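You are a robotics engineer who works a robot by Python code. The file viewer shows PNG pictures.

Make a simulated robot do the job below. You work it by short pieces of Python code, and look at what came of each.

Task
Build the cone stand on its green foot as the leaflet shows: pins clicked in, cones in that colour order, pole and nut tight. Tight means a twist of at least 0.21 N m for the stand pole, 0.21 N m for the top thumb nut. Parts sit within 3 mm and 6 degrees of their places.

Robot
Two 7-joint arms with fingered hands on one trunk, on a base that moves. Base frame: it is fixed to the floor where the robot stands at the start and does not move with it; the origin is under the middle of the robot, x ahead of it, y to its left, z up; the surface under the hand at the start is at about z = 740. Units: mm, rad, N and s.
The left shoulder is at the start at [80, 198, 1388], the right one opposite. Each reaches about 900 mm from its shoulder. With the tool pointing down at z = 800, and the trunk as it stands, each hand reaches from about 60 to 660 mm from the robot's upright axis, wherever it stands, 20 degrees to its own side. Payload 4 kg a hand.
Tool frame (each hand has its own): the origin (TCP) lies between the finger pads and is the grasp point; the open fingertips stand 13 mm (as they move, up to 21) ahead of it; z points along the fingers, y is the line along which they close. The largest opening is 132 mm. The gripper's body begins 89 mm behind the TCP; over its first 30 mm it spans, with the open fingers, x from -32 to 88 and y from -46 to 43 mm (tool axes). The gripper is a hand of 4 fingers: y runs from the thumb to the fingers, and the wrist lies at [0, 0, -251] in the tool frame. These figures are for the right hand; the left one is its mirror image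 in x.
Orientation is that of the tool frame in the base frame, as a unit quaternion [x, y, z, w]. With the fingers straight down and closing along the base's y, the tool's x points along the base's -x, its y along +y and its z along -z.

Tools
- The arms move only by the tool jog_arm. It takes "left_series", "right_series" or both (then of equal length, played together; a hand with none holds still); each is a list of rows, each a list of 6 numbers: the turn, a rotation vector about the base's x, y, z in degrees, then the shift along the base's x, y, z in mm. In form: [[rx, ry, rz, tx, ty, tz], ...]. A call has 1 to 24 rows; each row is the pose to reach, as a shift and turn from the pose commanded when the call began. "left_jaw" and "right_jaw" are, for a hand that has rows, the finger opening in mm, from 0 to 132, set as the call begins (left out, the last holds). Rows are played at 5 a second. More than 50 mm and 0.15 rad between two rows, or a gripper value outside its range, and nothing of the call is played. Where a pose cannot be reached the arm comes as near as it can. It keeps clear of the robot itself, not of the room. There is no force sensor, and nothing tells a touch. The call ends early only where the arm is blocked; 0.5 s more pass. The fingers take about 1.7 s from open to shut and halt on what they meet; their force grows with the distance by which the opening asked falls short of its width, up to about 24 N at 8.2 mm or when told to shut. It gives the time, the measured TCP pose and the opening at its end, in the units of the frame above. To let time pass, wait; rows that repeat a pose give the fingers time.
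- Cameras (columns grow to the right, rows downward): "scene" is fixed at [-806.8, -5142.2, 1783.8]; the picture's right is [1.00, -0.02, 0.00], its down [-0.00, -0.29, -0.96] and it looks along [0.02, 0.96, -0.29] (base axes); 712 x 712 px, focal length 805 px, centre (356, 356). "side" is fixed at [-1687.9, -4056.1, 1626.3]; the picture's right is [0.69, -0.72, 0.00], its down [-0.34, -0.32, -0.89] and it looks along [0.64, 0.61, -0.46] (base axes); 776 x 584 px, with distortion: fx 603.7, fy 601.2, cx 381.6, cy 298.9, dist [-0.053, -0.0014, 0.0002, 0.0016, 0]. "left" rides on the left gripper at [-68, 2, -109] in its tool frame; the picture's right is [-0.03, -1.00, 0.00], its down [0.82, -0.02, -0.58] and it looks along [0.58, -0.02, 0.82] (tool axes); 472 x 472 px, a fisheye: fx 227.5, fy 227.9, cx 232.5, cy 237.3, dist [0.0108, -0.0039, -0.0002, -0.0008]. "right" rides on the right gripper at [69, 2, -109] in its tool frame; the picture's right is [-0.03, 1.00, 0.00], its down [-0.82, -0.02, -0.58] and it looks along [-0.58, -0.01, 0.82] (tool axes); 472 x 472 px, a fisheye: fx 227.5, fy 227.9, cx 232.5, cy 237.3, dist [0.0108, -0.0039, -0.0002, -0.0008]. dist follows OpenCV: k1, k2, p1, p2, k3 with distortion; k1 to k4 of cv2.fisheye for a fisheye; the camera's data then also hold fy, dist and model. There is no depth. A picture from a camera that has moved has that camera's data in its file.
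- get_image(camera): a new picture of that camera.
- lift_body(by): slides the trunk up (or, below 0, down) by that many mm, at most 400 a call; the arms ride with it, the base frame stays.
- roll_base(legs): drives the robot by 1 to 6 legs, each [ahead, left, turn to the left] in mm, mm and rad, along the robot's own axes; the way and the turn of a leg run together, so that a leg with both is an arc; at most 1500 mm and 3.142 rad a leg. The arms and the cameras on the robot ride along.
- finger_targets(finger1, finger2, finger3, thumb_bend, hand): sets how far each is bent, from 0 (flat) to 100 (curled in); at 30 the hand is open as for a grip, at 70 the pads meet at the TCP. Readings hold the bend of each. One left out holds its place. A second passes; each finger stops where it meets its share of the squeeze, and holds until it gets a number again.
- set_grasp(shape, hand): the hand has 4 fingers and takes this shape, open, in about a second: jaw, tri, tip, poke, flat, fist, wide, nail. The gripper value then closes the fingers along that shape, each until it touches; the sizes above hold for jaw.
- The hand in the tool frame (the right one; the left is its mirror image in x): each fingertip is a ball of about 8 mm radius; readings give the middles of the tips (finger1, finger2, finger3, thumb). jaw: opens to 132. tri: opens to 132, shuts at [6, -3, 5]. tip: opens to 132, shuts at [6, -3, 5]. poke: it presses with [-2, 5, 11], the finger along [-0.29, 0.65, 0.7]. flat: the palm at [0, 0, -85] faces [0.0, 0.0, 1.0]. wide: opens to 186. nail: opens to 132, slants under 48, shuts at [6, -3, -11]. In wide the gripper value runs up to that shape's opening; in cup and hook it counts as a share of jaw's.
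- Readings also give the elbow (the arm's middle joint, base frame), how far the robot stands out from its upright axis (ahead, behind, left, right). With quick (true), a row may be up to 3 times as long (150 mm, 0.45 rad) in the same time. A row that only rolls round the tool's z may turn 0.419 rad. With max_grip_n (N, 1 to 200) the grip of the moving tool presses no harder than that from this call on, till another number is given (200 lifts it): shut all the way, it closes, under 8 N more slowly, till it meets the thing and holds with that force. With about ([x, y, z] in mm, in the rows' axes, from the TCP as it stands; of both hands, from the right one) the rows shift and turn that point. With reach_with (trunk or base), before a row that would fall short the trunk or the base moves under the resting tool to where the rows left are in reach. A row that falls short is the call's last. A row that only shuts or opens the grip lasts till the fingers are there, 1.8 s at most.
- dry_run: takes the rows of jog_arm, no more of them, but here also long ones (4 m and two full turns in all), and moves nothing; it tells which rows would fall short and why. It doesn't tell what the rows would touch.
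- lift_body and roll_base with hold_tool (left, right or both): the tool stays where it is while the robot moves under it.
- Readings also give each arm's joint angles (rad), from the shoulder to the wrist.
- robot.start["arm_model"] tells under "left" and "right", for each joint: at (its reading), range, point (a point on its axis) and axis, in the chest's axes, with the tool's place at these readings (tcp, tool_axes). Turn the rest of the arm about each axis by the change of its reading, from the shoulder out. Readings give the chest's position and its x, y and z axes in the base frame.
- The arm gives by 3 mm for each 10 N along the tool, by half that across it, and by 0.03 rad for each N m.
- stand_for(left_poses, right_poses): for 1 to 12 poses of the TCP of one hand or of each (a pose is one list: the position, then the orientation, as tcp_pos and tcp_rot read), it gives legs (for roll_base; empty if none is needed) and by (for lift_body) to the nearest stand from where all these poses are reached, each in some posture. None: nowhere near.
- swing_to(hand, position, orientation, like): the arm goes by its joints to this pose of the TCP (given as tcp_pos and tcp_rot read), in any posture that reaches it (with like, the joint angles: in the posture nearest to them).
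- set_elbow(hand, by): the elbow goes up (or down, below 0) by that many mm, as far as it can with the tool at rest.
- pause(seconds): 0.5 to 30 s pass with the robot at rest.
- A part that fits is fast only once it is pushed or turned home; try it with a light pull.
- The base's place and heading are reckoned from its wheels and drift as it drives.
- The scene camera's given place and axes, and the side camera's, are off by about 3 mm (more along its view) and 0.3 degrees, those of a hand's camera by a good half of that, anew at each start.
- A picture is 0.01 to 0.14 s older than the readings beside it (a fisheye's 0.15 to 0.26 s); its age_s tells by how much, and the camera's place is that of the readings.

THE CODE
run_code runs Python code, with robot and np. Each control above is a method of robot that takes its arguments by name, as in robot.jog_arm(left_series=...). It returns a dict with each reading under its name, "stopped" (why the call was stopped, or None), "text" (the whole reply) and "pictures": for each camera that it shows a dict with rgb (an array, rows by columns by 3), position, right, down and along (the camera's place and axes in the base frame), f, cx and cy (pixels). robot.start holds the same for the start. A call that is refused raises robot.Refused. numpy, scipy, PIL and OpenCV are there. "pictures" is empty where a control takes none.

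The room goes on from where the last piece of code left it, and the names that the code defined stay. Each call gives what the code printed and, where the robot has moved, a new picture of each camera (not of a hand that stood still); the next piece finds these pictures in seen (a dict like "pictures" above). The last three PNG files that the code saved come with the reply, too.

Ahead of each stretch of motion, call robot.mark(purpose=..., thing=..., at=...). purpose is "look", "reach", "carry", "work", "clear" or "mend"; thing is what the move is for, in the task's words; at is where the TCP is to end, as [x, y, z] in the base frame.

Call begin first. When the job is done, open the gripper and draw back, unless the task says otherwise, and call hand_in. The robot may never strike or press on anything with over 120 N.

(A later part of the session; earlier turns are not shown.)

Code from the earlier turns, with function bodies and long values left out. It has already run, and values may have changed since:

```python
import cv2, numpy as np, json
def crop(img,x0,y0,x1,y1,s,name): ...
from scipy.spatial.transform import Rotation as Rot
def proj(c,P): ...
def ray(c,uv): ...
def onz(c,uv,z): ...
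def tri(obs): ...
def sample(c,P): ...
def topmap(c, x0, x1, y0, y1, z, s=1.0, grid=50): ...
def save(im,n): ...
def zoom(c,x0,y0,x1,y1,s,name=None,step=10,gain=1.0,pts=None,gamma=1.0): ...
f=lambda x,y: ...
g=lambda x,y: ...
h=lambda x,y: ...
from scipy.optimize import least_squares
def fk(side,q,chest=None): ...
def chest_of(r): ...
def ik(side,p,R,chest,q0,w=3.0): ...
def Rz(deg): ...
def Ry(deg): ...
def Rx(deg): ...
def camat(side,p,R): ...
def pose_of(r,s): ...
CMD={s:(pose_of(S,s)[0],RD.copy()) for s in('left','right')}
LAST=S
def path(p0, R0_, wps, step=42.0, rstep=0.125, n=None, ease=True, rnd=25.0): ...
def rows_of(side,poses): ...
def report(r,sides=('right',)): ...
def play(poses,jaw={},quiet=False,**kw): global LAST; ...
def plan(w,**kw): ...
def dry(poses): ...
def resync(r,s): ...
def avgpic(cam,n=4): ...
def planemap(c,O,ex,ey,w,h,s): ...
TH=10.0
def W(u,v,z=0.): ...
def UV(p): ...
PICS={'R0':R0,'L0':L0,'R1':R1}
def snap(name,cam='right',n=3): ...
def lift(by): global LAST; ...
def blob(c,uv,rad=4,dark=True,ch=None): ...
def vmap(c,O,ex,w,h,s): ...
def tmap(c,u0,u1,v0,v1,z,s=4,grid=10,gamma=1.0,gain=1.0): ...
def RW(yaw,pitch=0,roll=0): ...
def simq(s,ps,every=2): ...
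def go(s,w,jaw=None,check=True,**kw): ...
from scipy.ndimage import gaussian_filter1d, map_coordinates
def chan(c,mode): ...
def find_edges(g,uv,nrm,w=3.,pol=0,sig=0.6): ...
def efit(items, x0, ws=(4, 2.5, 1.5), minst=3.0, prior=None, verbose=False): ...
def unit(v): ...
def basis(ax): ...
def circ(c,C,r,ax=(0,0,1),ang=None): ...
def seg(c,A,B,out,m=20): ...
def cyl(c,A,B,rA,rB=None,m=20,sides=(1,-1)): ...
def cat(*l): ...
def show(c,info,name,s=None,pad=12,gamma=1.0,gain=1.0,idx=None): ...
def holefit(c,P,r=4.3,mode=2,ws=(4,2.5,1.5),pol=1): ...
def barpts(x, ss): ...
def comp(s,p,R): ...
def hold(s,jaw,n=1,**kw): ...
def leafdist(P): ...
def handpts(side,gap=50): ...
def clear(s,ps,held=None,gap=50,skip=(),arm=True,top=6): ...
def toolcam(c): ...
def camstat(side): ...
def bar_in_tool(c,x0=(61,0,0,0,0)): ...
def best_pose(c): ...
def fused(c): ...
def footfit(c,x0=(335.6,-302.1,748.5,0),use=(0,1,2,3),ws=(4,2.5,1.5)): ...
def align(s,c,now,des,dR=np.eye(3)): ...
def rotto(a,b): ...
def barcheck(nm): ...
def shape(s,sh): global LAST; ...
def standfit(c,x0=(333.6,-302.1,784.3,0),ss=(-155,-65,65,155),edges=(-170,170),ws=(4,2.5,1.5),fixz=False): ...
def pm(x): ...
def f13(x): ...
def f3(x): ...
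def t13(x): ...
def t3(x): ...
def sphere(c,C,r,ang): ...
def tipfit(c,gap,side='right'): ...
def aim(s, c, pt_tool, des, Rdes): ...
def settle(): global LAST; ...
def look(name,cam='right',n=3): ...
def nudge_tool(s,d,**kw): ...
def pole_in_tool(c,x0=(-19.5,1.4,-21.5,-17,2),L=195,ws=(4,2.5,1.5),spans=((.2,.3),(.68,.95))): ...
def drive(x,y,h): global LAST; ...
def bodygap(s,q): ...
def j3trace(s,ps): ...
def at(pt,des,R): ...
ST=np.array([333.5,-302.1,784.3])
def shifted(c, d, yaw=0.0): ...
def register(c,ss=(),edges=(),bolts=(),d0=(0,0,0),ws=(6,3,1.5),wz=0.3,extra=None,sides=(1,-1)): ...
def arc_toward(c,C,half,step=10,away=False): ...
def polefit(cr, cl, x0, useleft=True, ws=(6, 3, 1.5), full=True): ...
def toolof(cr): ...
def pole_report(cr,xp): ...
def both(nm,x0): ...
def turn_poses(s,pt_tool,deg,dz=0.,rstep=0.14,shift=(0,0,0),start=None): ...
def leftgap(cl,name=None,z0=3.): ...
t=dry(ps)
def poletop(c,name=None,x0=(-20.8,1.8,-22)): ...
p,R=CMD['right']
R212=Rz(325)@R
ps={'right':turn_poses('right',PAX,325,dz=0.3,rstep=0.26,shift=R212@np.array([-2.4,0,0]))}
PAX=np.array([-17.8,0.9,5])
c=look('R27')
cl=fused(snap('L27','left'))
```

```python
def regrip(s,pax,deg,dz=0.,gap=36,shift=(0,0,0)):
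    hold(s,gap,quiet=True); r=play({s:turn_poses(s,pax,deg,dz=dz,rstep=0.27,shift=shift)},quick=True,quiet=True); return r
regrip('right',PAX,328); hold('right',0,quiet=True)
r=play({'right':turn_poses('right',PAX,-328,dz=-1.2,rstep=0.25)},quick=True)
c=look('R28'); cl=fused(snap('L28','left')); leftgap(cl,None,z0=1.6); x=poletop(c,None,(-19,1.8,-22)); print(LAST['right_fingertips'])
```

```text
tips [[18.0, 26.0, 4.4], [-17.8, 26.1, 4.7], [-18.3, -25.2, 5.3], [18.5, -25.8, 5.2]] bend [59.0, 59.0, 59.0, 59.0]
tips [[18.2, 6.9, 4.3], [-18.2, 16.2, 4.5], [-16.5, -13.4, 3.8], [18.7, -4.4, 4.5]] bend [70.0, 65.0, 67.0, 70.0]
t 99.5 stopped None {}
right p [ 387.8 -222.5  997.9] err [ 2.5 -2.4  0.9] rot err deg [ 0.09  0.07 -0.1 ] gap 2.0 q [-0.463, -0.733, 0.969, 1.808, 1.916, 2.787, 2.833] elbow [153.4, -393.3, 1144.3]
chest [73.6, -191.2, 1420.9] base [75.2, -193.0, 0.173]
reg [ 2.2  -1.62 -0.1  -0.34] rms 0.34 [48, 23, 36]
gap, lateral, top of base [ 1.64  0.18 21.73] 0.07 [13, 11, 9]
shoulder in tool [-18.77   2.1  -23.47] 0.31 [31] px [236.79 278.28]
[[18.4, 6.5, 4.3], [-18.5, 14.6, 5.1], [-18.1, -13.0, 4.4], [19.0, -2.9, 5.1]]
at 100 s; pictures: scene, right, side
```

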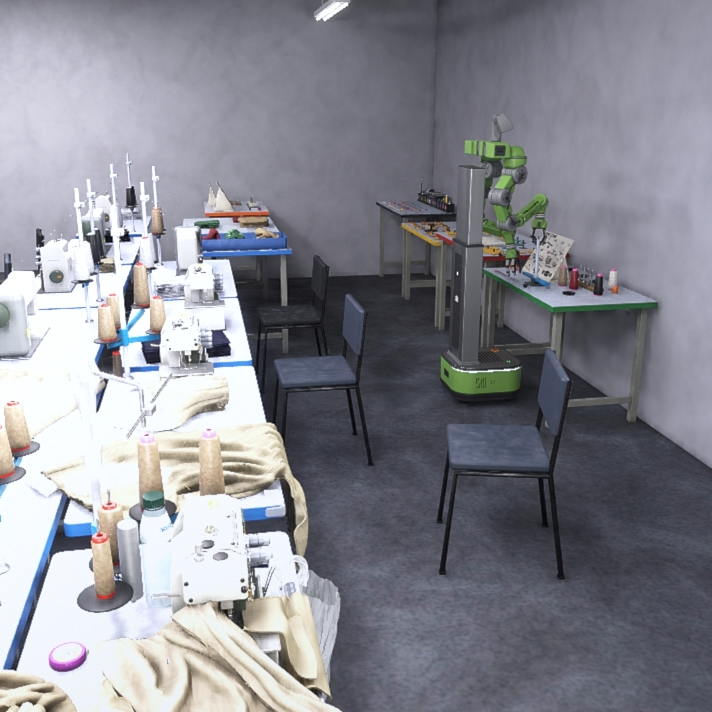

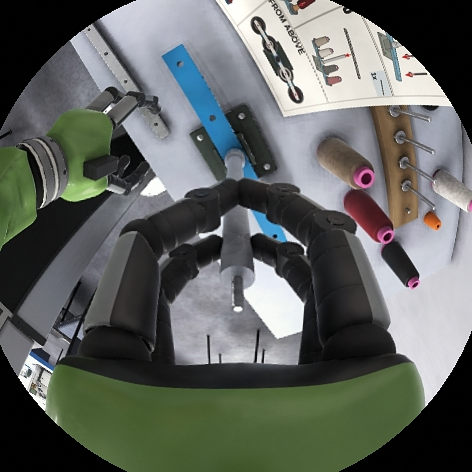

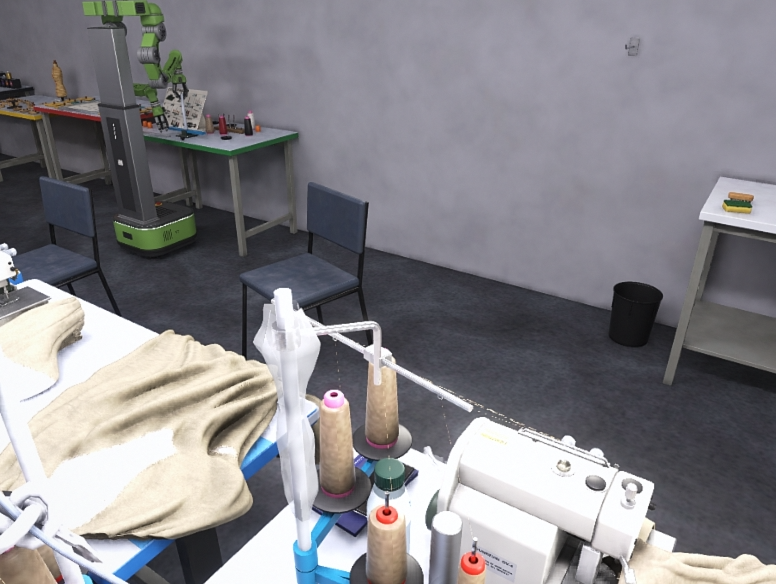

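```python
regrip('right',PAX,328); hold('right',0,quiet=True)
r=play({'right':turn_poses('right',PAX,-328,dz=-1.0,rstep=0.25)},quick=True)
c=look('R29'); cl=fused(snap('L29','left')); leftgap(cl,'a.png',z0=0.6); x=poletop(c,'b.png',(-19,1.8,-23)); print(LAST['right_fingertips'])
```

```text
tips [[18.2, 26.3, 5.2], [-19.0, 27.9, 5.6], [-18.3, -26.1, 5.5], [18.0, -26.2, 4.6]] bend [59.0, 59.0, 59.0, 59.0]
tips [[18.3, 4.5, 4.1], [-17.8, 14.8, 4.3], [-18.0, -12.3, 4.1], [18.6, -5.8, 4.1]] bend [72.0, 66.0, 68.0, 71.0]
t 113.6 stopped None {}
right p [ 387.7 -223.2  993.5] err [ 2.4 -3.1 -2.5] rot err deg [ 0.25  0.05 -0.1 ] gap 5.3 q [-0.461, -0.717, 0.946, 1.822, 1.899, 2.81, 2.81] elbow [153.6, -395.7, 1136.6]
chest [73.1, -191.0, 1420.4] base [75.2, -193.0, 0.173]
reg [ 1.99 -1.5   0.02 -0.32] rms 0.34 [48, 23, 36]
gap, lateral, top of base [ 0.67  0.09 20.71] 0.27 [13, 12, 11]
shoulder in tool [-18.54   2.2  -23.74] 0.31 [32] px [236.98 278.34]
[[18.3, 4.5, 4.1], [-17.8, 14.8, 4.3], [-18.0, -12.3, 4.1], [18.6, -5.8, 4.1]]
at 114 s; pictures: scene, right, side, a.png, b.png
```

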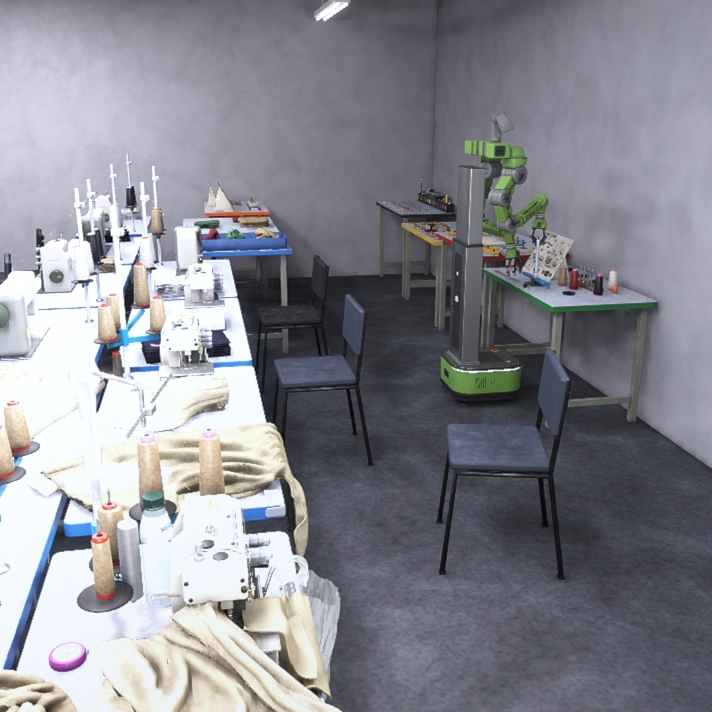

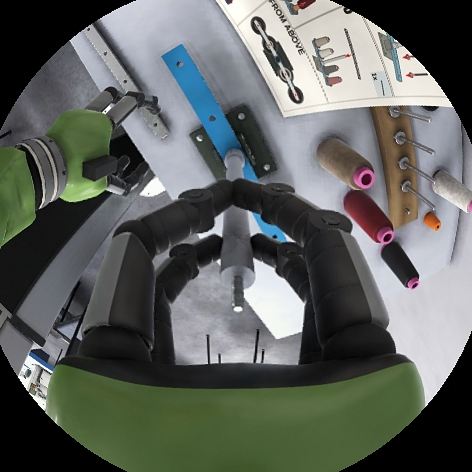

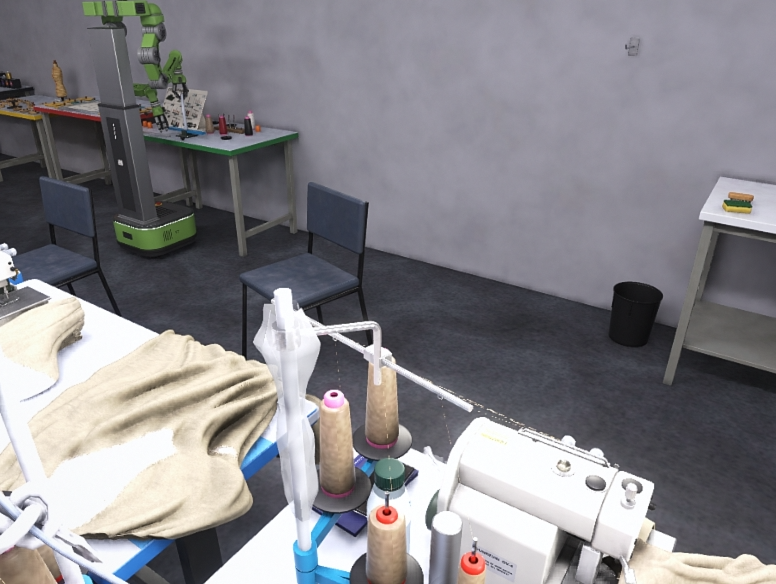

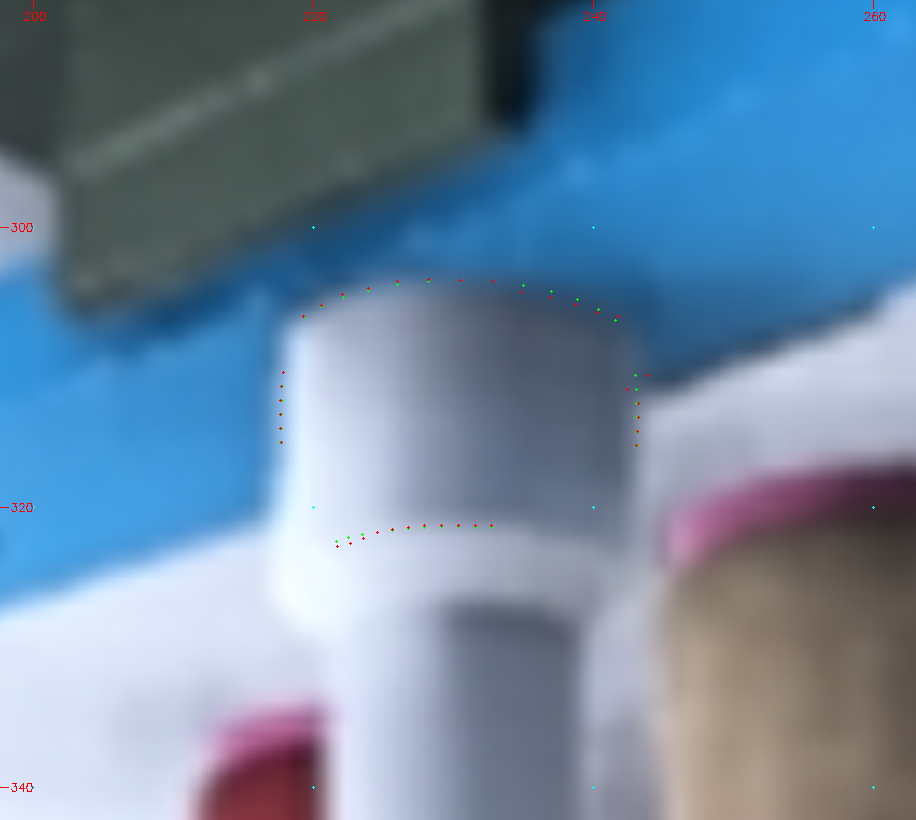

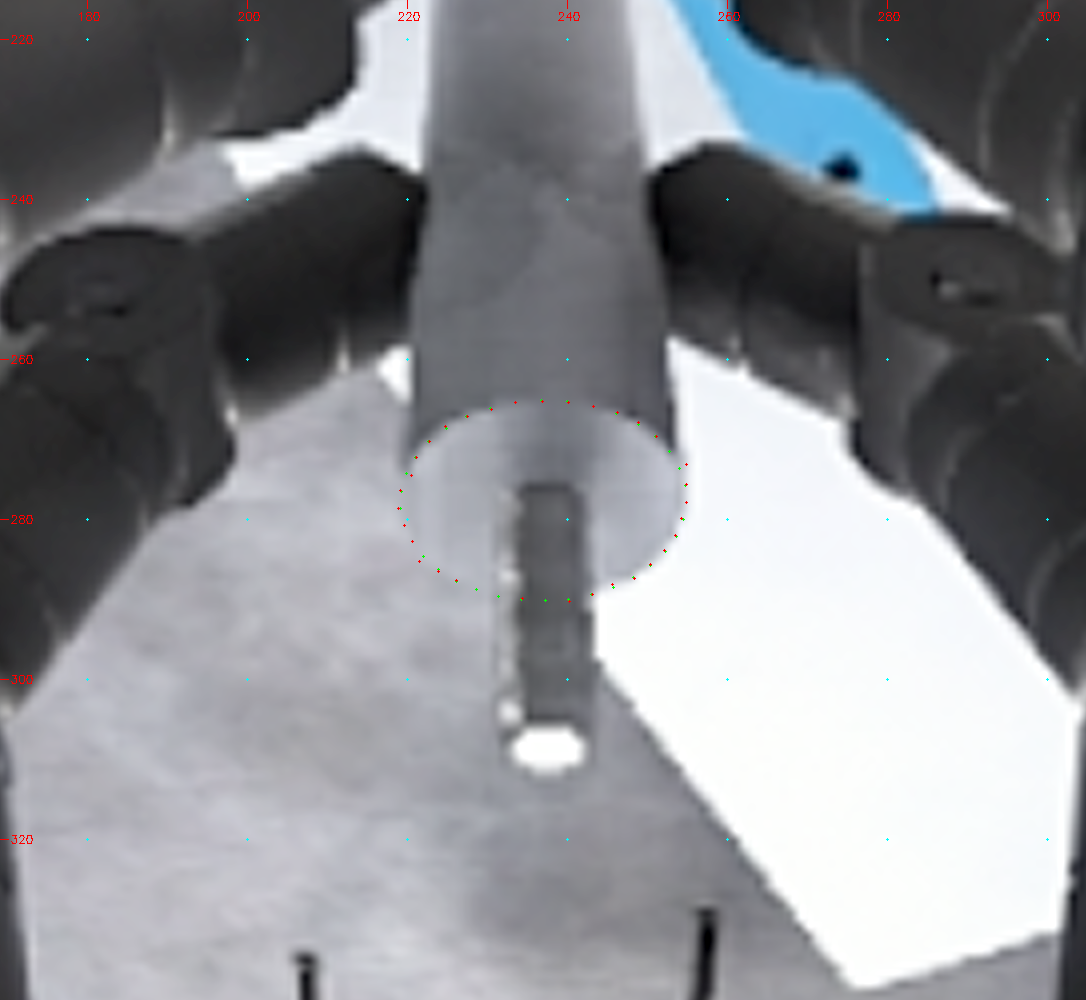

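```python
regrip('right',PAX,328); hold('right',0,quiet=True)
def camyaw(c,d0=(2.5,-2,0)):
    # yaw of the hand against the foot, from the hand camera, minus the commanded yaw (deg)
    vis=lambda P:(lambda uv:(uv[1]<175) or (uv[1]<215 and (uv[0]<130 or uv[0]>340)))(proj(c,P))
    o=W(*(ST+d0)); ss=[s for s in(-155,-65,65,155) if vis(o+W(0,s,0))]
    ed=[(a,a+20,sg) for a in range(-170,160,20) for sg in(1,-1) if abs(a+10)>38 and vis(o+W(16*sg,a,0)) and vis(o+W(16*sg,a+20,0))]
    bo=[(a,b) for a in(1,-1) for b in(1,-1) if vis(o+W(36*a,46*b,-35)) and np.linalg.norm(proj(c,o+W(36*a,46*b,-35))-[234,160])>18]
    cr,i=register(c,ss=ss,edges=ed,bolts=bo,d0=d0); p,R=toolof(cr)
    e=np.degrees(Rot.from_matrix(R@c['cmd'][1].T).as_rotvec()); return e[2],cr
def status(nm,z0):
    c0=fused(snap('R'+nm+'a')); q0=LAST['right_joint angles']; t0=LAST['right_fingertips']
    c=look('R'+nm); cl=fused(snap('L'+nm,'left')); g=leftgap(cl,None,z0=z0); poletop(c,None,(-19,1.8,-23))
    y,cr=camyaw(c); print('yaw err cam',round(y,3),'reading',round(np.degrees(Rot.from_matrix(c['tR']@CMD['right'][1].T).as_rotvec())[2],2),'tips',t0,LAST['right_fingertips']); return c,cl
r=play({'right':turn_poses('right',PAX,-110,dz=-0.4,rstep=0.2)},quick=True)
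c,cl=status('30',0.2)
r=play({'right':turn_poses('right',PAX,-40,dz=-0.1,rstep=0.12)})
c,cl=status('31',0.1); zoom(c,180,200,290,320,8,'a.png',gamma=.6)
```

```text
tips [[17.6, 25.3, 4.6], [-17.7, 26.9, 4.8], [-18.5, -26.8, 5.2], [18.8, -26.2, 5.5]] bend [60.0, 59.0, 59.0, 59.0]
tips [[17.8, 7.8, 5.3], [-18.0, 16.5, 3.6], [-17.6, -13.7, 5.3], [18.5, -4.1, 5.2]] bend [70.0, 65.0, 67.0, 70.0]
t 125.1 stopped None {}
right p [ 391.2 -256.6  997.8] err [ 2.4 -3.   2.2] rot err deg [ 0.1  -0.06 -0.14] gap 1.3 q [-0.34, -0.838, 1.033, 1.813, 2.005, 2.684, -1.005] elbow [136.9, -398.4, 1148.0]
chest [74.2, -190.5, 1419.5] base [75.2, -193.0, 0.173]
reg [ 2.21 -1.58 -0.06 -0.32] rms 0.32 [47, 23, 36]
gap, lateral, top of base [ 0.51  0.06 20.48] 0.35 [13, 12, 11]
shoulder in tool [-18.84   2.34 -23.09] 0.41 [31] px [237.23 277.85]
reg [ 1.47 -0.92  0.41 -0.2 ] rms 0.2 [48, 56, 54]
yaw err cam 0.241 reading 0.04 tips [[17.8, 7.8, 5.3], [-18.6, 15.2, 4.2], [-17.6, -13.6, 4.0], [18.9, -1.6, 3.5]] [[17.8, 7.8, 5.3], [-18.6, 15.2, 4.2], [-17.6, -13.6, 4.0], [18.9, -1.6, 3.5]]
t 127.3 stopped None {}
right p [ 379.  -257.9  995.2] err [ 2.3 -3.2 -0.3] rot err deg [-0.07  0.09  0.18] gap 1.3 q [-0.363, -0.833, 0.965, 1.888, 1.969, 2.726, -0.326] elbow [128.5, -406.4, 1146.5]
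chest [74.2, -190.6, 1420.0] base [75.2, -193.0, 0.173]
reg [ 1.98 -1.81 -0.08 -0.76] rms 0.38 [47, 23, 36]
gap, lateral, top of base [ 0.34  0.34 20.31] 0.32 [13, 12, 11]
shoulder in tool [-19.27   2.33 -22.57] 0.46 [31] px [237.21 277.73]
reg [ 1.77 -0.41 -1.68 -0.65] rms 0.33 [48, 56, 54]
yaw err cam 0.825 reading 0.18 tips [[17.8, 7.8, 5.3], [-18.6, 15.2, 4.2], [-17.6, -13.6, 4.0], [18.9, -1.6, 3.5]] [[17.8, 7.8, 5.3], [-18.6, 15.2, 4.2], [-17.6, -13.6, 4.0], [18.9, -1.6, 3.5]]
at 128 s; pictures: scene, right, side, a.png
```

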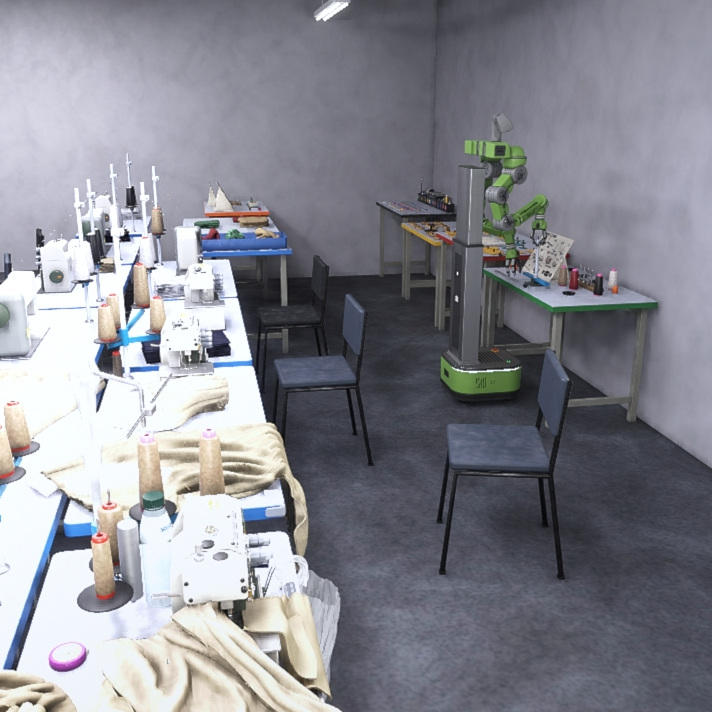

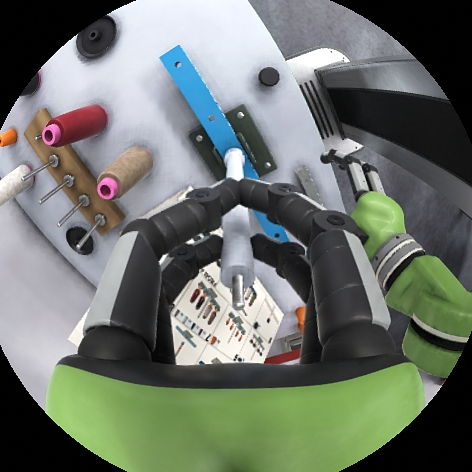

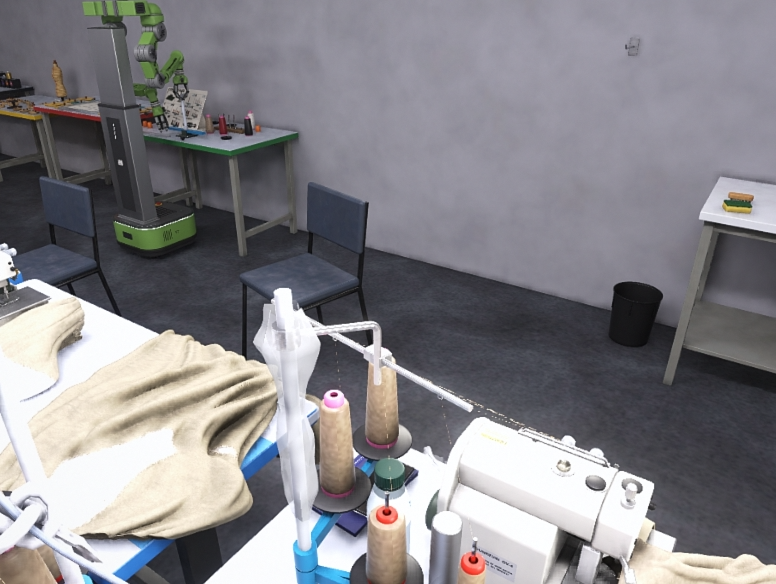

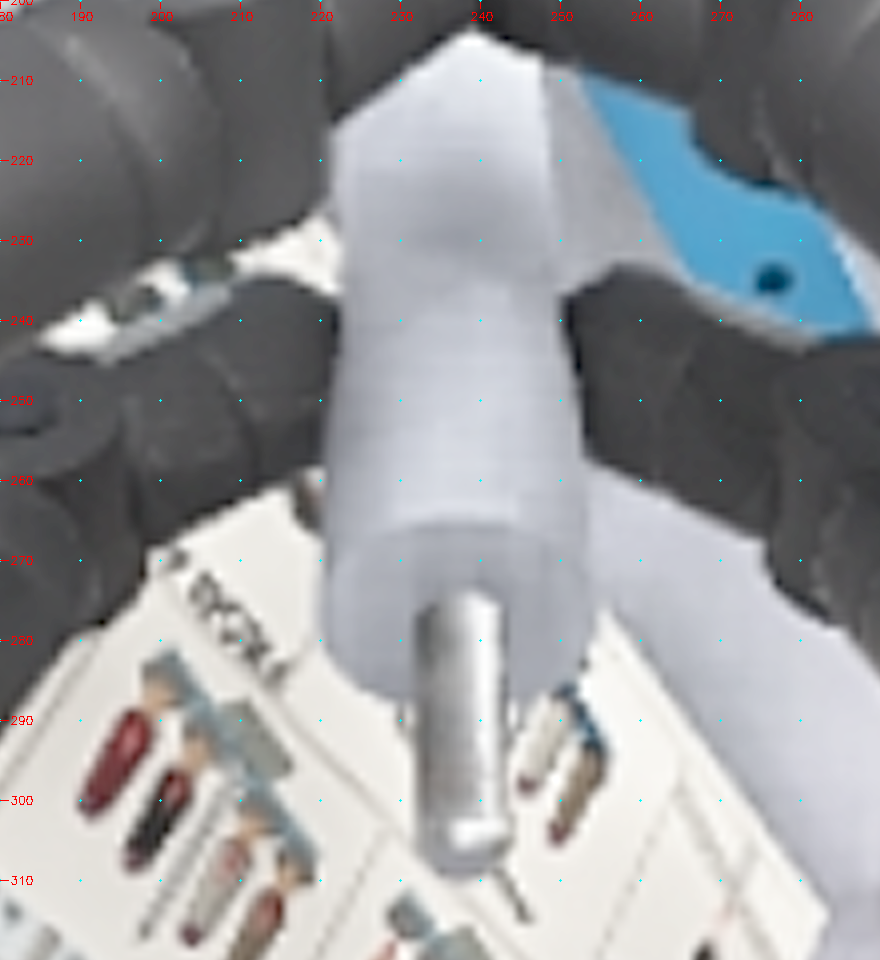

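```python
def baryaw(c,d0=(2,-1.5,0),y0=0):
    if c['side']=='left':
        ss=(-65,65); ed=((-150,-45,1),(30,70,1)); bo=((-1,1),(-1,-1))
    else:
        vis=lambda P:(lambda uv:(uv[1]<175) or (uv[1]<215 and (uv[0]<130 or uv[0]>340)))(proj(c,P))
        o=W(*(ST+d0)); ss=[s for s in(-155,-65,65,155) if vis(o+W(0,s,0))]
        ed=[(a,a+20,sg) for a in range(-170,160,20) for sg in(1,-1) if abs(a+10)>38 and vis(o+W(16*sg,a,0)) and vis(o+W(16*sg,a+20,0))]
        bo=[(a,b) for a in(1,-1) for b in(1,-1) if vis(o+W(36*a,46*b,-35)) and np.linalg.norm(proj(c,o+W(36*a,46*b,-35))-[234,160])>18]
    def geo(x,k): return W(*(ST+x[:3])),Rz(TH+x[k])@[0,1,0],Rz(TH+x[k])@[1,0,0]
    def f(x):
        o,d,l=geo(x,3); return cat(*[circ(c,o+s*d,4.35,ang=np.arange(0,360,15)) for s in ss])
    def g(x):
        o,d,l=geo(x,3); return cat(*[seg(c,o+a*d+sg*16*l,o+b*d+sg*16*l,sg*l,max(4,int(abs(b-a)/6))) for a,b,sg in ed])
    def b_(x):
        o,d,l=geo(x,4); return cat(*[circ(c,o+a*36*l+b*46*d-[0,0,35.5],4.9,ang=np.arange(0,360,20)) for a,b in bo])
    x,i=efit([(c,f,(-1,0,1),1),(c,g,(-1,0,1),-1),(c,b_,None,-1)],list(d0)+[y0,0],ws=(6,3,1.5),prior=lambda x:[.3*x[2]])
    print(c['side'],'off',np.round(x[:3],2),'bar yaw',round(x[3],2),'foot yaw',round(x[4],2),'diff',round(x[3]-x[4],2),'rms',round(i['rms'],2)); return x
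for nm in('R24','R29','R30','R31','L29','L30','L31'): print(nm,end=' '); baryaw(fused(PICS[nm]))
```

```text
R24 right off [ 1.58  0.75 -0.65] bar yaw -0.15 foot yaw 0.22 diff -0.37 rms 0.35
R29 right off [ 2.76 -1.75 -1.37] bar yaw -0.01 foot yaw 0.16 diff -0.18 rms 0.18
R30 right off [ 1.49 -0.94  0.35] bar yaw -0.22 foot yaw 0.02 diff -0.24 rms 0.18
R31 right off [ 1.9  -0.36 -1.13] bar yaw -0.78 foot yaw 0.09 diff -0.88 rms 0.24
L29 left off [ 2.01 -1.46  0.02] bar yaw -0.37 foot yaw -0.22 diff -0.15 rms 0.34
L30 left off [ 2.23 -1.44 -0.04] bar yaw -0.43 foot yaw -0.1 diff -0.33 rms 0.34
L31 left off [ 2.16 -1.61 -0.13] bar yaw -0.98 foot yaw -0.25 diff -0.73 rms 0.35
at 128 s; pictures: none, as the robot has not moved
```

```python
def status(nm,z0=0.2):
    c0=fused(snap('R'+nm+'a')); t0=LAST['right_fingertips']; q0=LAST['right_joint angles']
    c=look('R'+nm); cl=fused(snap('L'+nm,'left')); g=leftgap(cl,None,z0=z0); poletop(c,None,(-19,1.8,-23))
    baryaw(cl); x=baryaw(c); print('yaw reading err',round(np.degrees(Rot.from_matrix(c['tR']@CMD['right'][1].T).as_rotvec())[2],2),'tips',t0,LAST['right_fingertips'],q0[6],LAST['right_joint angles'][6]); return c,cl
r=play({'right':turn_poses('right',PAX,-20,dz=-0.05,rstep=0.1)})
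c,cl=status('32'); zoom(c,180,200,290,320,8,'a.png',gamma=.6)
```

```text
t 129.1 stopped None {}
right p [ 372.7 -255.7  995.4] err [ 1.6 -3.6 -0.1] rot err deg [-0.15  0.05  0.21] gap 1.3 q [-0.389, -0.841, 0.963, 1.899, 1.965, 2.73, 0.047] elbow [128.7, -407.6, 1144.6]
chest [74.0, -191.9, 1421.3] base [75.2, -193.0, 0.173]
reg [ 1.8  -1.74  0.04 -0.74] rms 0.4 [47, 23, 36]
gap, lateral, top of base [ 0.32  0.33 20.21] 0.29 [13, 12, 11]
shoulder in tool [-14.67   1.54 -26.74] 0.67 [27] px [235.69 277.28]
left off [ 1.96 -1.35  0.03] bar yaw -1.07 foot yaw -0.02 diff -1.05 rms 0.36
right off [ 1.74 -0.79 -0.41] bar yaw -0.74 foot yaw 0.35 diff -1.09 rms 0.44
yaw reading err 0.21 tips [[17.8, 7.8, 5.3], [-18.6, 15.2, 4.2], [-17.6, -13.6, 4.0], [18.9, -1.6, 3.5]] [[17.8, 7.8, 5.3], [-18.6, 15.2, 4.2], [-17.6, -13.6, 4.0], [18.9, -1.6, 3.5]] 0.047 0.044
at 130 s; pictures: scene, right, side, a.png
```

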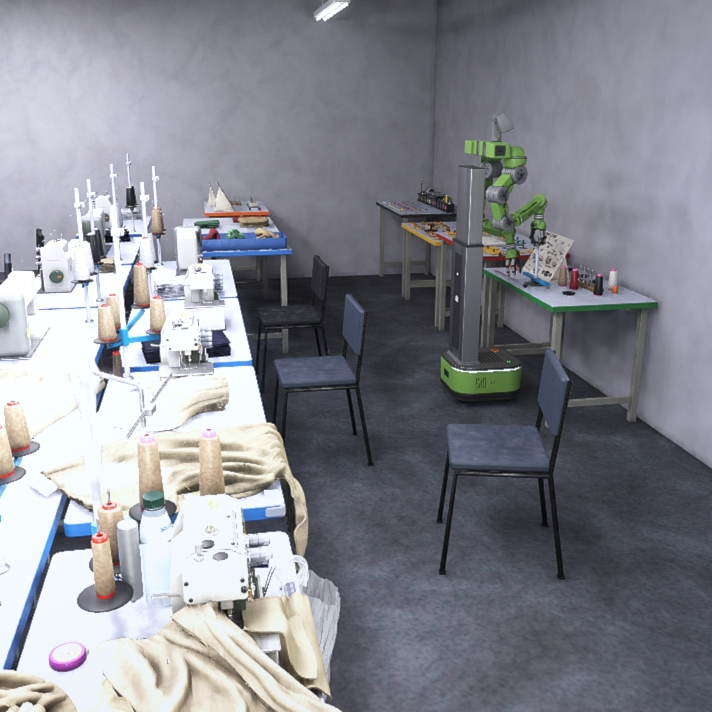

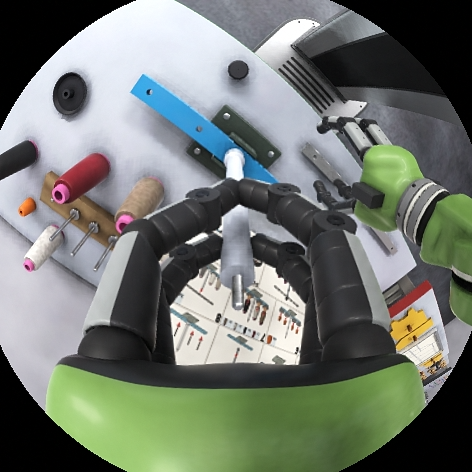

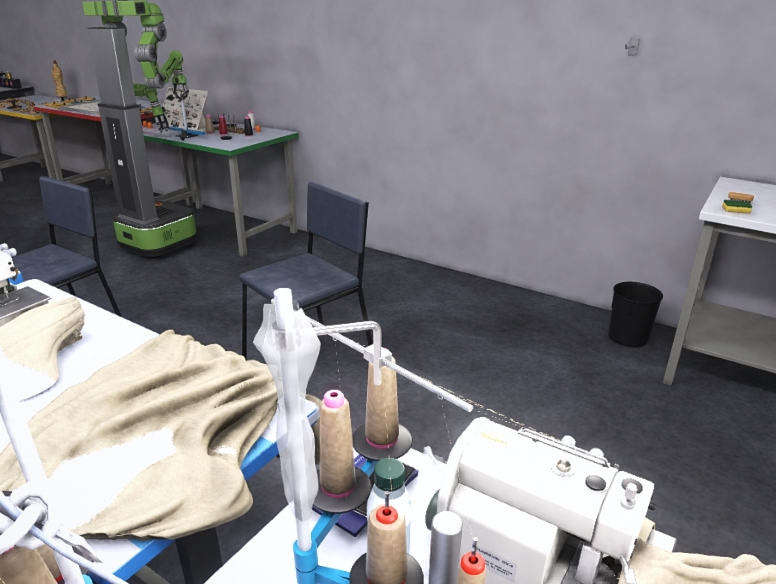

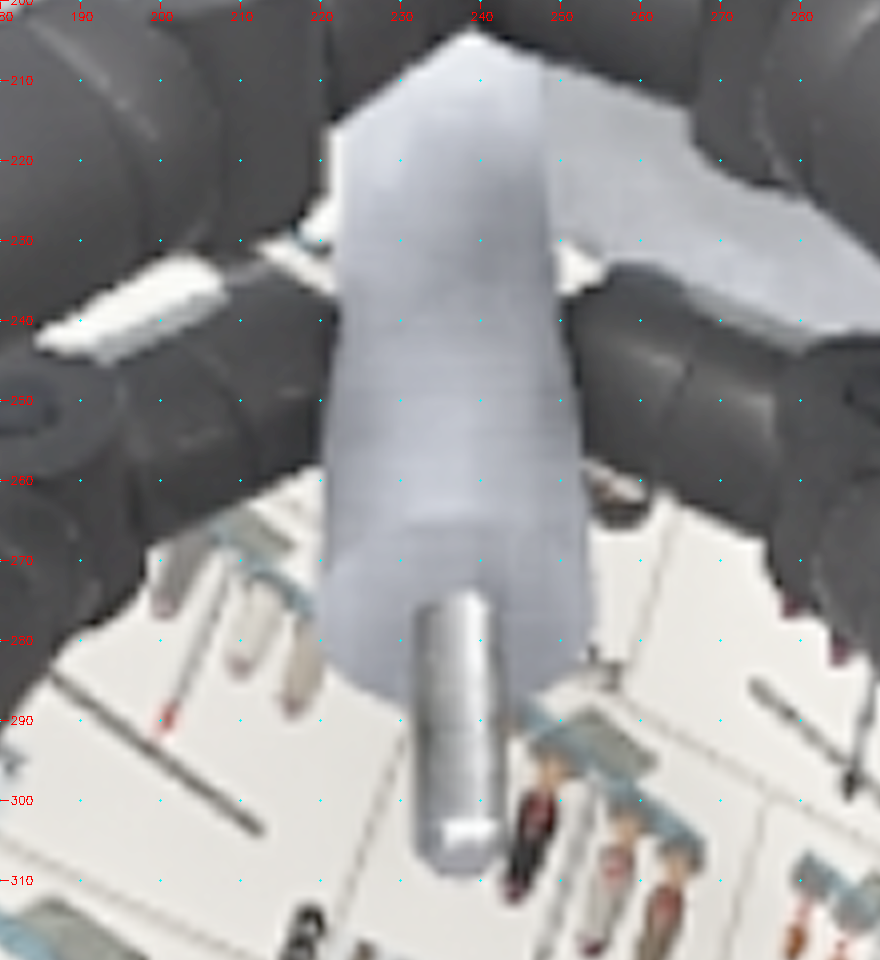

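```python
def shift_between(a,b,box,mask=None):
    x0,y0,x1,y1=box; A=a['rgb'].astype(np.float32).mean(2); B=b['rgb'].astype(np.float32).mean(2)
    A=np.log(A+8);B=np.log(B+8); A=A-cv2.GaussianBlur(A,(0,0),3); B=B-cv2.GaussianBlur(B,(0,0),3)
    A=cv2.GaussianBlur(A,(0,0),.7);B=cv2.GaussianBlur(B,(0,0),.7)
    Y,X=np.mgrid[y0:y1,x0:x1]; t=A[y0:y1,x0:x1]; t=(t-t.mean())/t.std()
    def res(d):
        v=map_coordinates(B,[Y+d[1],X+d[0]],order=3,prefilter=False); return ((v-v.mean())/v.std()-t).ravel()
    s=least_squares(res,[0,0],diff_step=None,x_scale=1,jac='3-point',loss='soft_l1'); return np.round(s.x,2),round(float(np.sqrt(np.mean(s.fun**2))),2)
for nm in('R30a','R31a','R31','R32a','R32'):
    print(nm,[shift_between(PICS['R30'],PICS[nm],bx) for bx in((170,243,200,268),(272,243,302,268),(205,232,222,242),(250,231,266,241))])
ims=[zoom(PICS[n],205,292,255,345,7,step=0,gamma=1) for n in('L29','L30','L31','L32')]
D=[np.clip(128+5*(b.astype(float)/b.mean()*a.mean()-a),0,255).astype(np.uint8) for a,b in zip(ims[:-1],ims[1:])]
save(np.vstack([np.hstack(ims),np.hstack([ims[0]*0]+D)]),'a.png')
save(np.hstack([zoom(PICS[n],160,220,310,280,4.5,step=0,gamma=.45) for n in('R30','R32')]),'b.png')
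```

```text
R30a [(array([ 0.06, -0.01]), 0.2), (array([-0.02,  0.08]), 0.27), (array([-0.02,  0.12]), 0.23), (array([ 0.04, -0.24]), 0.78)]
R31a [(array([0.15, 0.12]), 0.7), (array([0.07, 0.13]), 0.61), (array([0.49, 0.07]), 0.49), (array([ 0.44, -0.62]), 0.87)]
R31 [(array([0.1 , 0.07]), 0.72), (array([0.05, 0.15]), 0.66), (array([0.71, 0.41]), 0.6), (array([ 0.64, -0.71]), 0.88)]
R32a [(array([-0.03,  0.08]), 0.73), (array([0.18, 0.22]), 0.81), (array([0.04, 0.39]), 0.43), (array([ 1.57, -1.24]), 0.89)]
R32 [(array([-0.06,  0.1 ]), 0.71), (array([0.1 , 0.18]), 0.79), (array([0.05, 0.42]), 0.52), (array([ 1.97, -1.29]), 0.88)]
at 130 s; pictures: a.png, b.png
```

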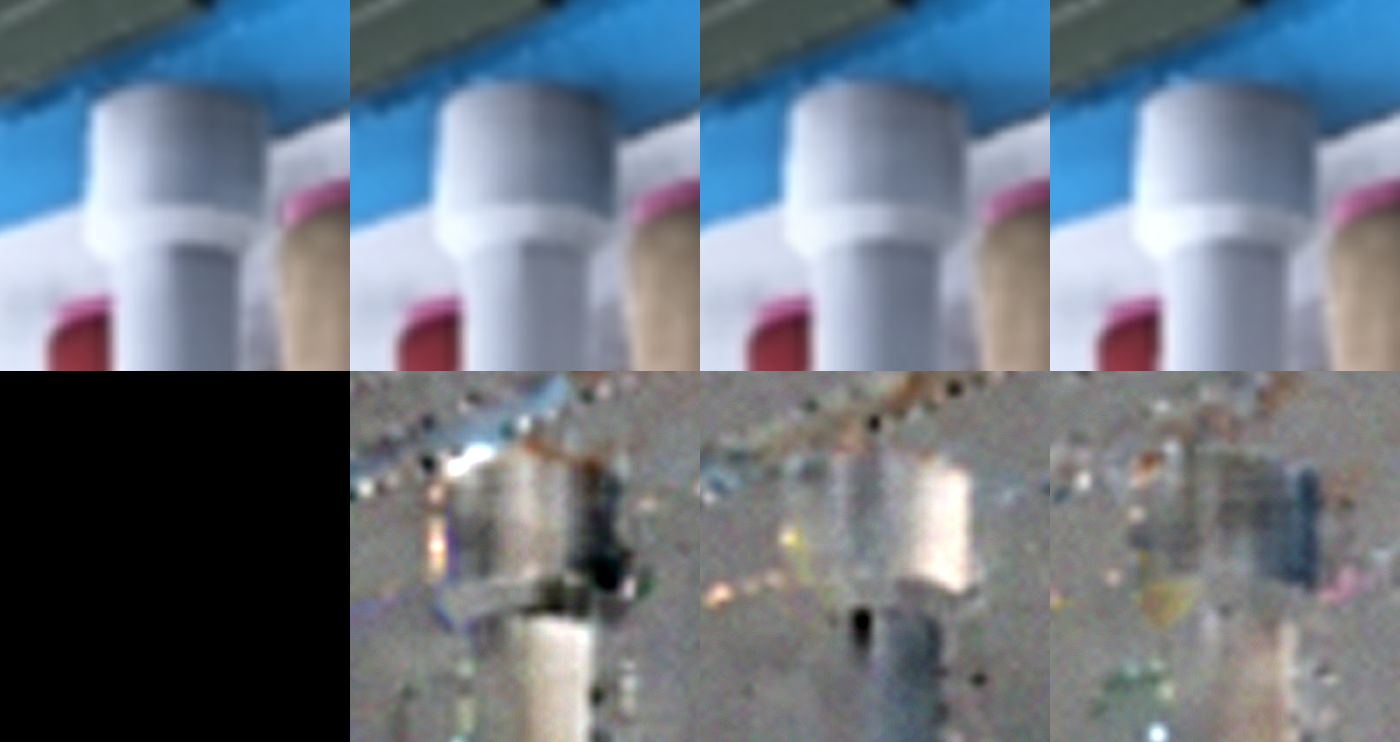

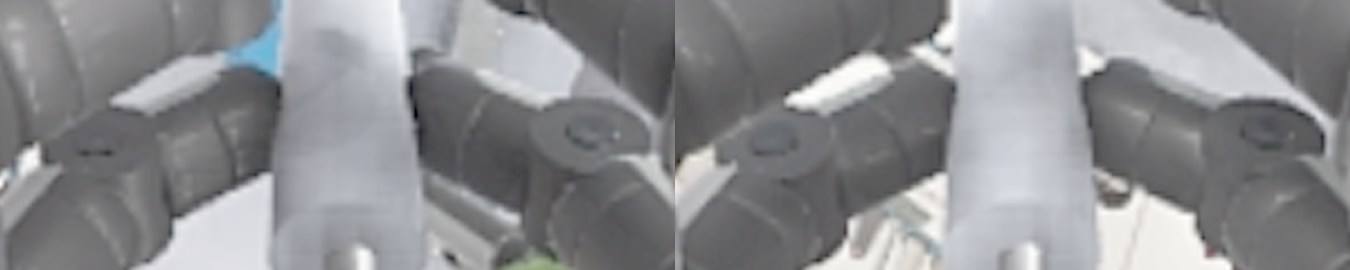

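```python
r=play({'right':turn_poses('right',PAX,-70,dz=-0.1,rstep=0.13)})
c,cl=status('33'); zoom(c,180,200,290,320,8,'a.png',gamma=.6)
```

```text
t 132.3 stopped None {}
right p [ 372.2 -237.4  995.1] err [ 8.1 -4.6 -0.2] rot err deg [-0.23  0.04 -0.06] gap 0.8 q [-0.468, -0.817, 0.965, 1.876, 1.957, 2.735, 1.342] elbow [134.8, -408.1, 1145.2]
chest [77.4, -192.9, 1421.5] base [75.3, -193.0, 0.173]
reg [ 2.44 -1.75  0.19 -0.81] rms 0.41 [46, 23, 36]
gap, lateral, top of base [ 0.57  0.11 20.38] 0.38 [13, 12, 11]
shoulder in tool [-16.65   0.65 -26.12] 0.65 [20] px [234.03 279.12]
left off [ 2.46 -1.24  0.29] bar yaw -1.14 foot yaw 0.04 diff -1.18 rms 0.38
right off [2.55 0.07 0.08] bar yaw -0.7 foot yaw -0.04 diff -0.66 rms 0.52
yaw reading err 0.14 tips [[17.8, 7.8, 5.3], [-17.7, 13.4, 4.1], [-18.1, -10.1, 3.9], [18.9, -1.6, 3.5]] [[17.8, 7.8, 5.3], [-17.7, 13.4, 4.1], [-18.1, -10.1, 3.9], [18.9, -1.6, 3.5]] 1.342 1.342
at 133 s; pictures: scene, right, side, a.png
```

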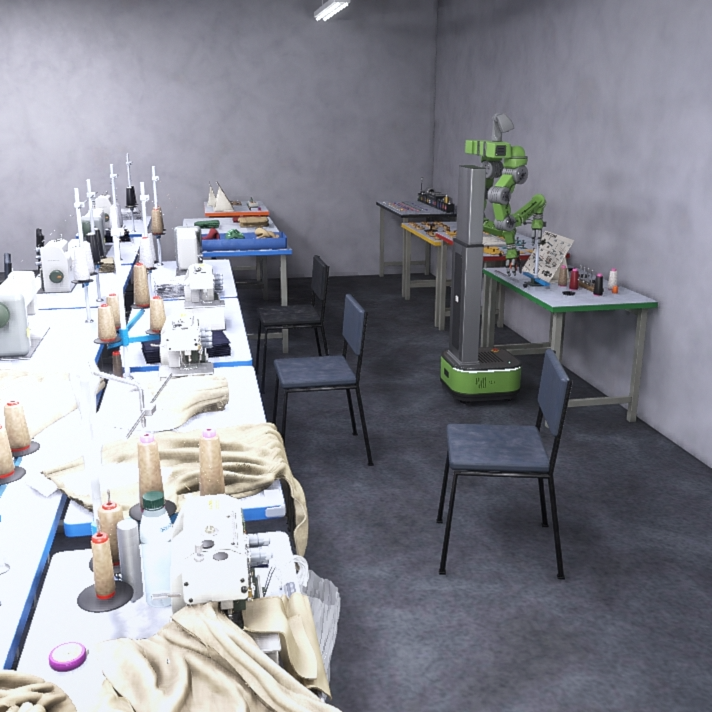

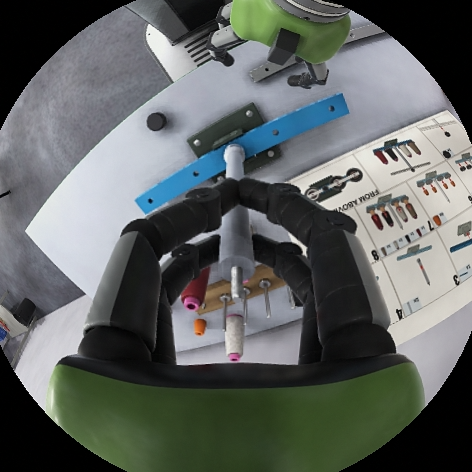

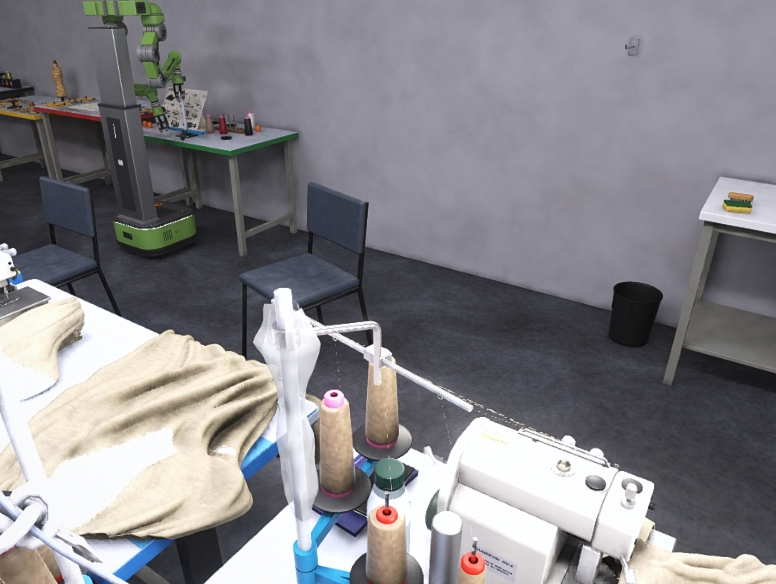

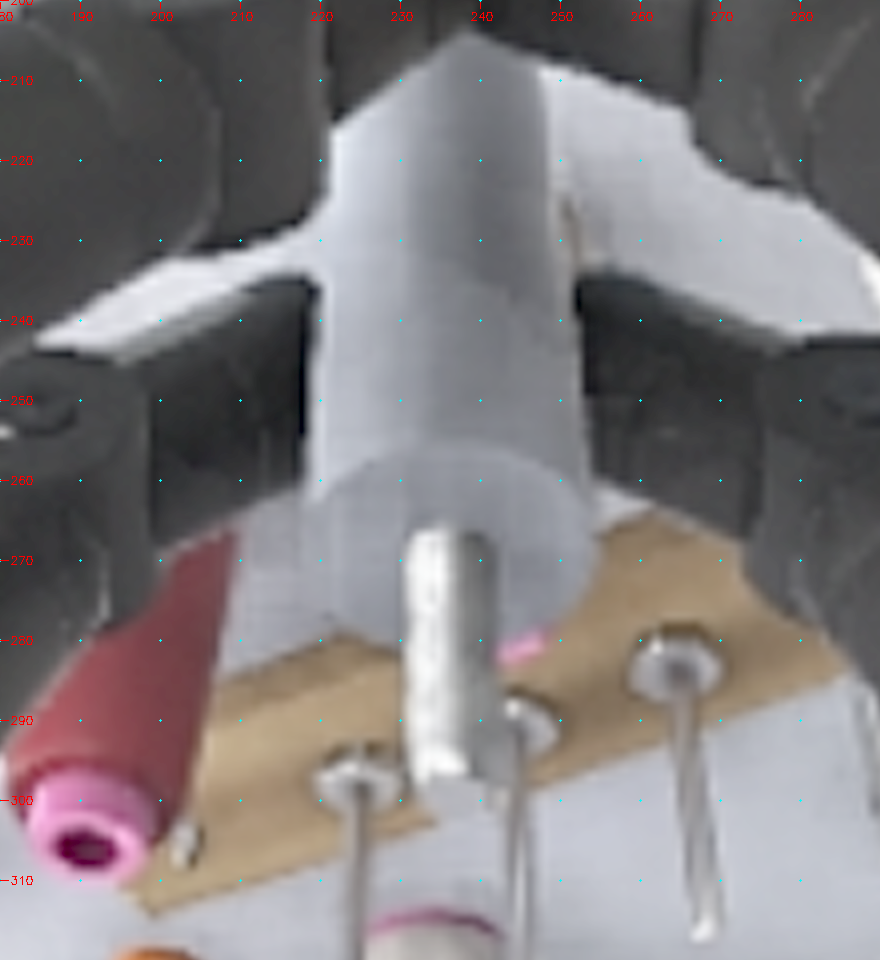

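```python
def RL(az,pitch): return RW(az+180,-pitch)   # left hand, camera behind/above, tool leaning toward azimuth az
print(np.round(UV(CMD['left'][0])),np.round(UV(RL(-45,12)[:,2]),2),np.round(UV(CMD['left'][1][:,2]),2))
POLE=np.array([335.7,-303.5])
for zg in(850,900,950):
  for pitch in(70,85):
    for az0 in(-5,-20,-35):
        q=np.array(LAST['left_joint angles']); out=[]; worst=0; bg=99
        seq=[(-45+(az0+45)*t,12+(pitch-12)*t,(1-t)*CMD['left'][0]+t*(W(*POLE,zg)-60*RL(az0,pitch)[:,2])) for t in np.linspace(0,1,8)[1:]]
        seq+=[(az0-d,pitch,W(*POLE,zg)-5*RL(az0-d,pitch)[:,2]) for d in(0,12,24)]
        for az,pt,p in seq:
            q,e=ik('left',p,RL(az,pt),chest_of(LAST),q); worst=max(worst,e); bg=min(bg,bodygap('left',q)); out.append(q)
        print(zg,pitch,az0,'err',round(worst,1),'body',round(bg),np.round(out[-3],2),np.round(out[-1],2),np.round(UV(fk('left',out[-4],chest_of(LAST))[2][5])))
```

```text
[ 230. -199.  803.] [ 0.15 -0.15 -0.98] [ 0.15 -0.15 -0.98]
850 70 -5 err 12.7 body 92 [-1.66 -0.03 -0.1   1.34  1.36  1.74  2.96] [-1.54 -0.25 -0.21  1.67  1.48  1.15  3.  ] [  44. -278.  957.]
850 70 -20 err 21.4 body 99 [-1.62 -0.16 -0.21  1.57  1.42  1.4   3.  ] [-1.24 -0.37 -0.21  1.79  1.62  0.52  3.  ] [  61. -203.  957.]
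850 70 -35 err 21.2 body 96 [-1.46 -0.31 -0.21  1.73  1.53  0.94  3.  ] [-0.78 -0.37 -0.23  1.71  2.07 -0.29  2.7 ] [  94. -141.  966.]
850 85 -5 err 59.2 body 72 [-1.73  0.1  -0.21  1.15  1.09  1.94  3.  ] [-1.72 -0.19 -0.21  1.54  1.2   1.48  3.  ] [  35. -281.  890.]
850 85 -20 err 85.1 body 95 [-1.74 -0.09 -0.21  1.41  1.15  1.67  3.  ] [-1.52 -0.34 -0.21  1.76  1.37  0.95  3.  ] [  56. -213.  908.]
850 85 -35 err 89.0 body 94 [-1.69 -0.25 -0.21  1.62  1.25  1.33  3.  ] [-0.74 -0.26 -0.26  1.4   2.86 -0.77  2.13] [  74. -154.  933.]
900 70 -5 err 0.0 body 99 [-1.66 -0.13 -0.03  1.53  1.34  1.82  2.76] [-1.54 -0.4  -0.05  1.76  1.51  1.16  2.91] [  44. -278. 1007.]
900 70 -20 err 0.1 body 99 [-1.62 -0.3  -0.05  1.7   1.45  1.44  2.85] [-1.26 -0.5  -0.09  1.85  1.6   0.54  3.  ] [  61. -203. 1007.]
900 70 -35 err 0.4 body 97 [-1.45 -0.43 -0.09  1.82  1.54  0.94  2.95] [-0.79 -0.81  0.49  1.5   1.76 -0.26  3.  ] [  96. -136. 1007.]
900 85 -5 err 33.5 body 81 [-1.71  0.   -0.12  1.26  1.05  1.93  2.95] [-1.69 -0.25 -0.21  1.68  1.18  1.43  3.  ] [  35. -280.  928.]
900 85 -20 err 62.5 body 99 [-1.71 -0.15 -0.21  1.54  1.12  1.62  3.  ] [-1.48 -0.39 -0.21  1.89  1.37  0.9   3.  ] [  60. -202.  928.]
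900 85 -35 err 66.7 body 94 [-1.65 -0.31 -0.21  1.76  1.24  1.27  3.  ] [-0.75 -0.37 -0.26  1.67  2.7  -0.59  2.23] [  78. -143.  957.]
950 70 -5 err 0.0 body 99 [-1.66 -0.21  0.05  1.69  1.31  1.89  2.57] [-1.54 -0.47  0.02  1.92  1.58  1.22  2.72] [  44. -278. 1057.]
950 70 -20 err 0.1 body 99 [-1.62 -0.37  0.01  1.86  1.48  1.5   2.67] [-1.26 -0.58 -0.02  2.01  1.85  0.59  2.69] [  61. -203. 1057.]
950 70 -35 err 1.9 body 99 [-1.45 -0.51 -0.04  1.98  1.66  0.99  2.74] [-0.79 -1.15  1.01  1.33  1.75 -0.26  3.  ] [  96. -136. 1057.]
950 85 -5 err 15.3 body 93 [-1.71 -0.11 -0.05  1.47  1.03  1.95  2.76] [-1.64 -0.31 -0.21  1.82  1.18  1.34  3.  ] [  35. -280.  978.]
950 85 -20 err 40.8 body 99 [-1.68 -0.28 -0.08  1.65  1.13  1.58  2.94] [-1.43 -0.45 -0.21  2.01  1.39  0.81  3.  ] [  60. -202.  978.]
950 85 -35 err 45.1 body 95 [-1.59 -0.37 -0.21  1.9   1.24  1.18  3.  ] [-0.75 -0.45 -0.25  1.89  2.48 -0.46  2.4 ] [  81. -130.  985.]
at 133 s; pictures: none, as the robot has not moved
```

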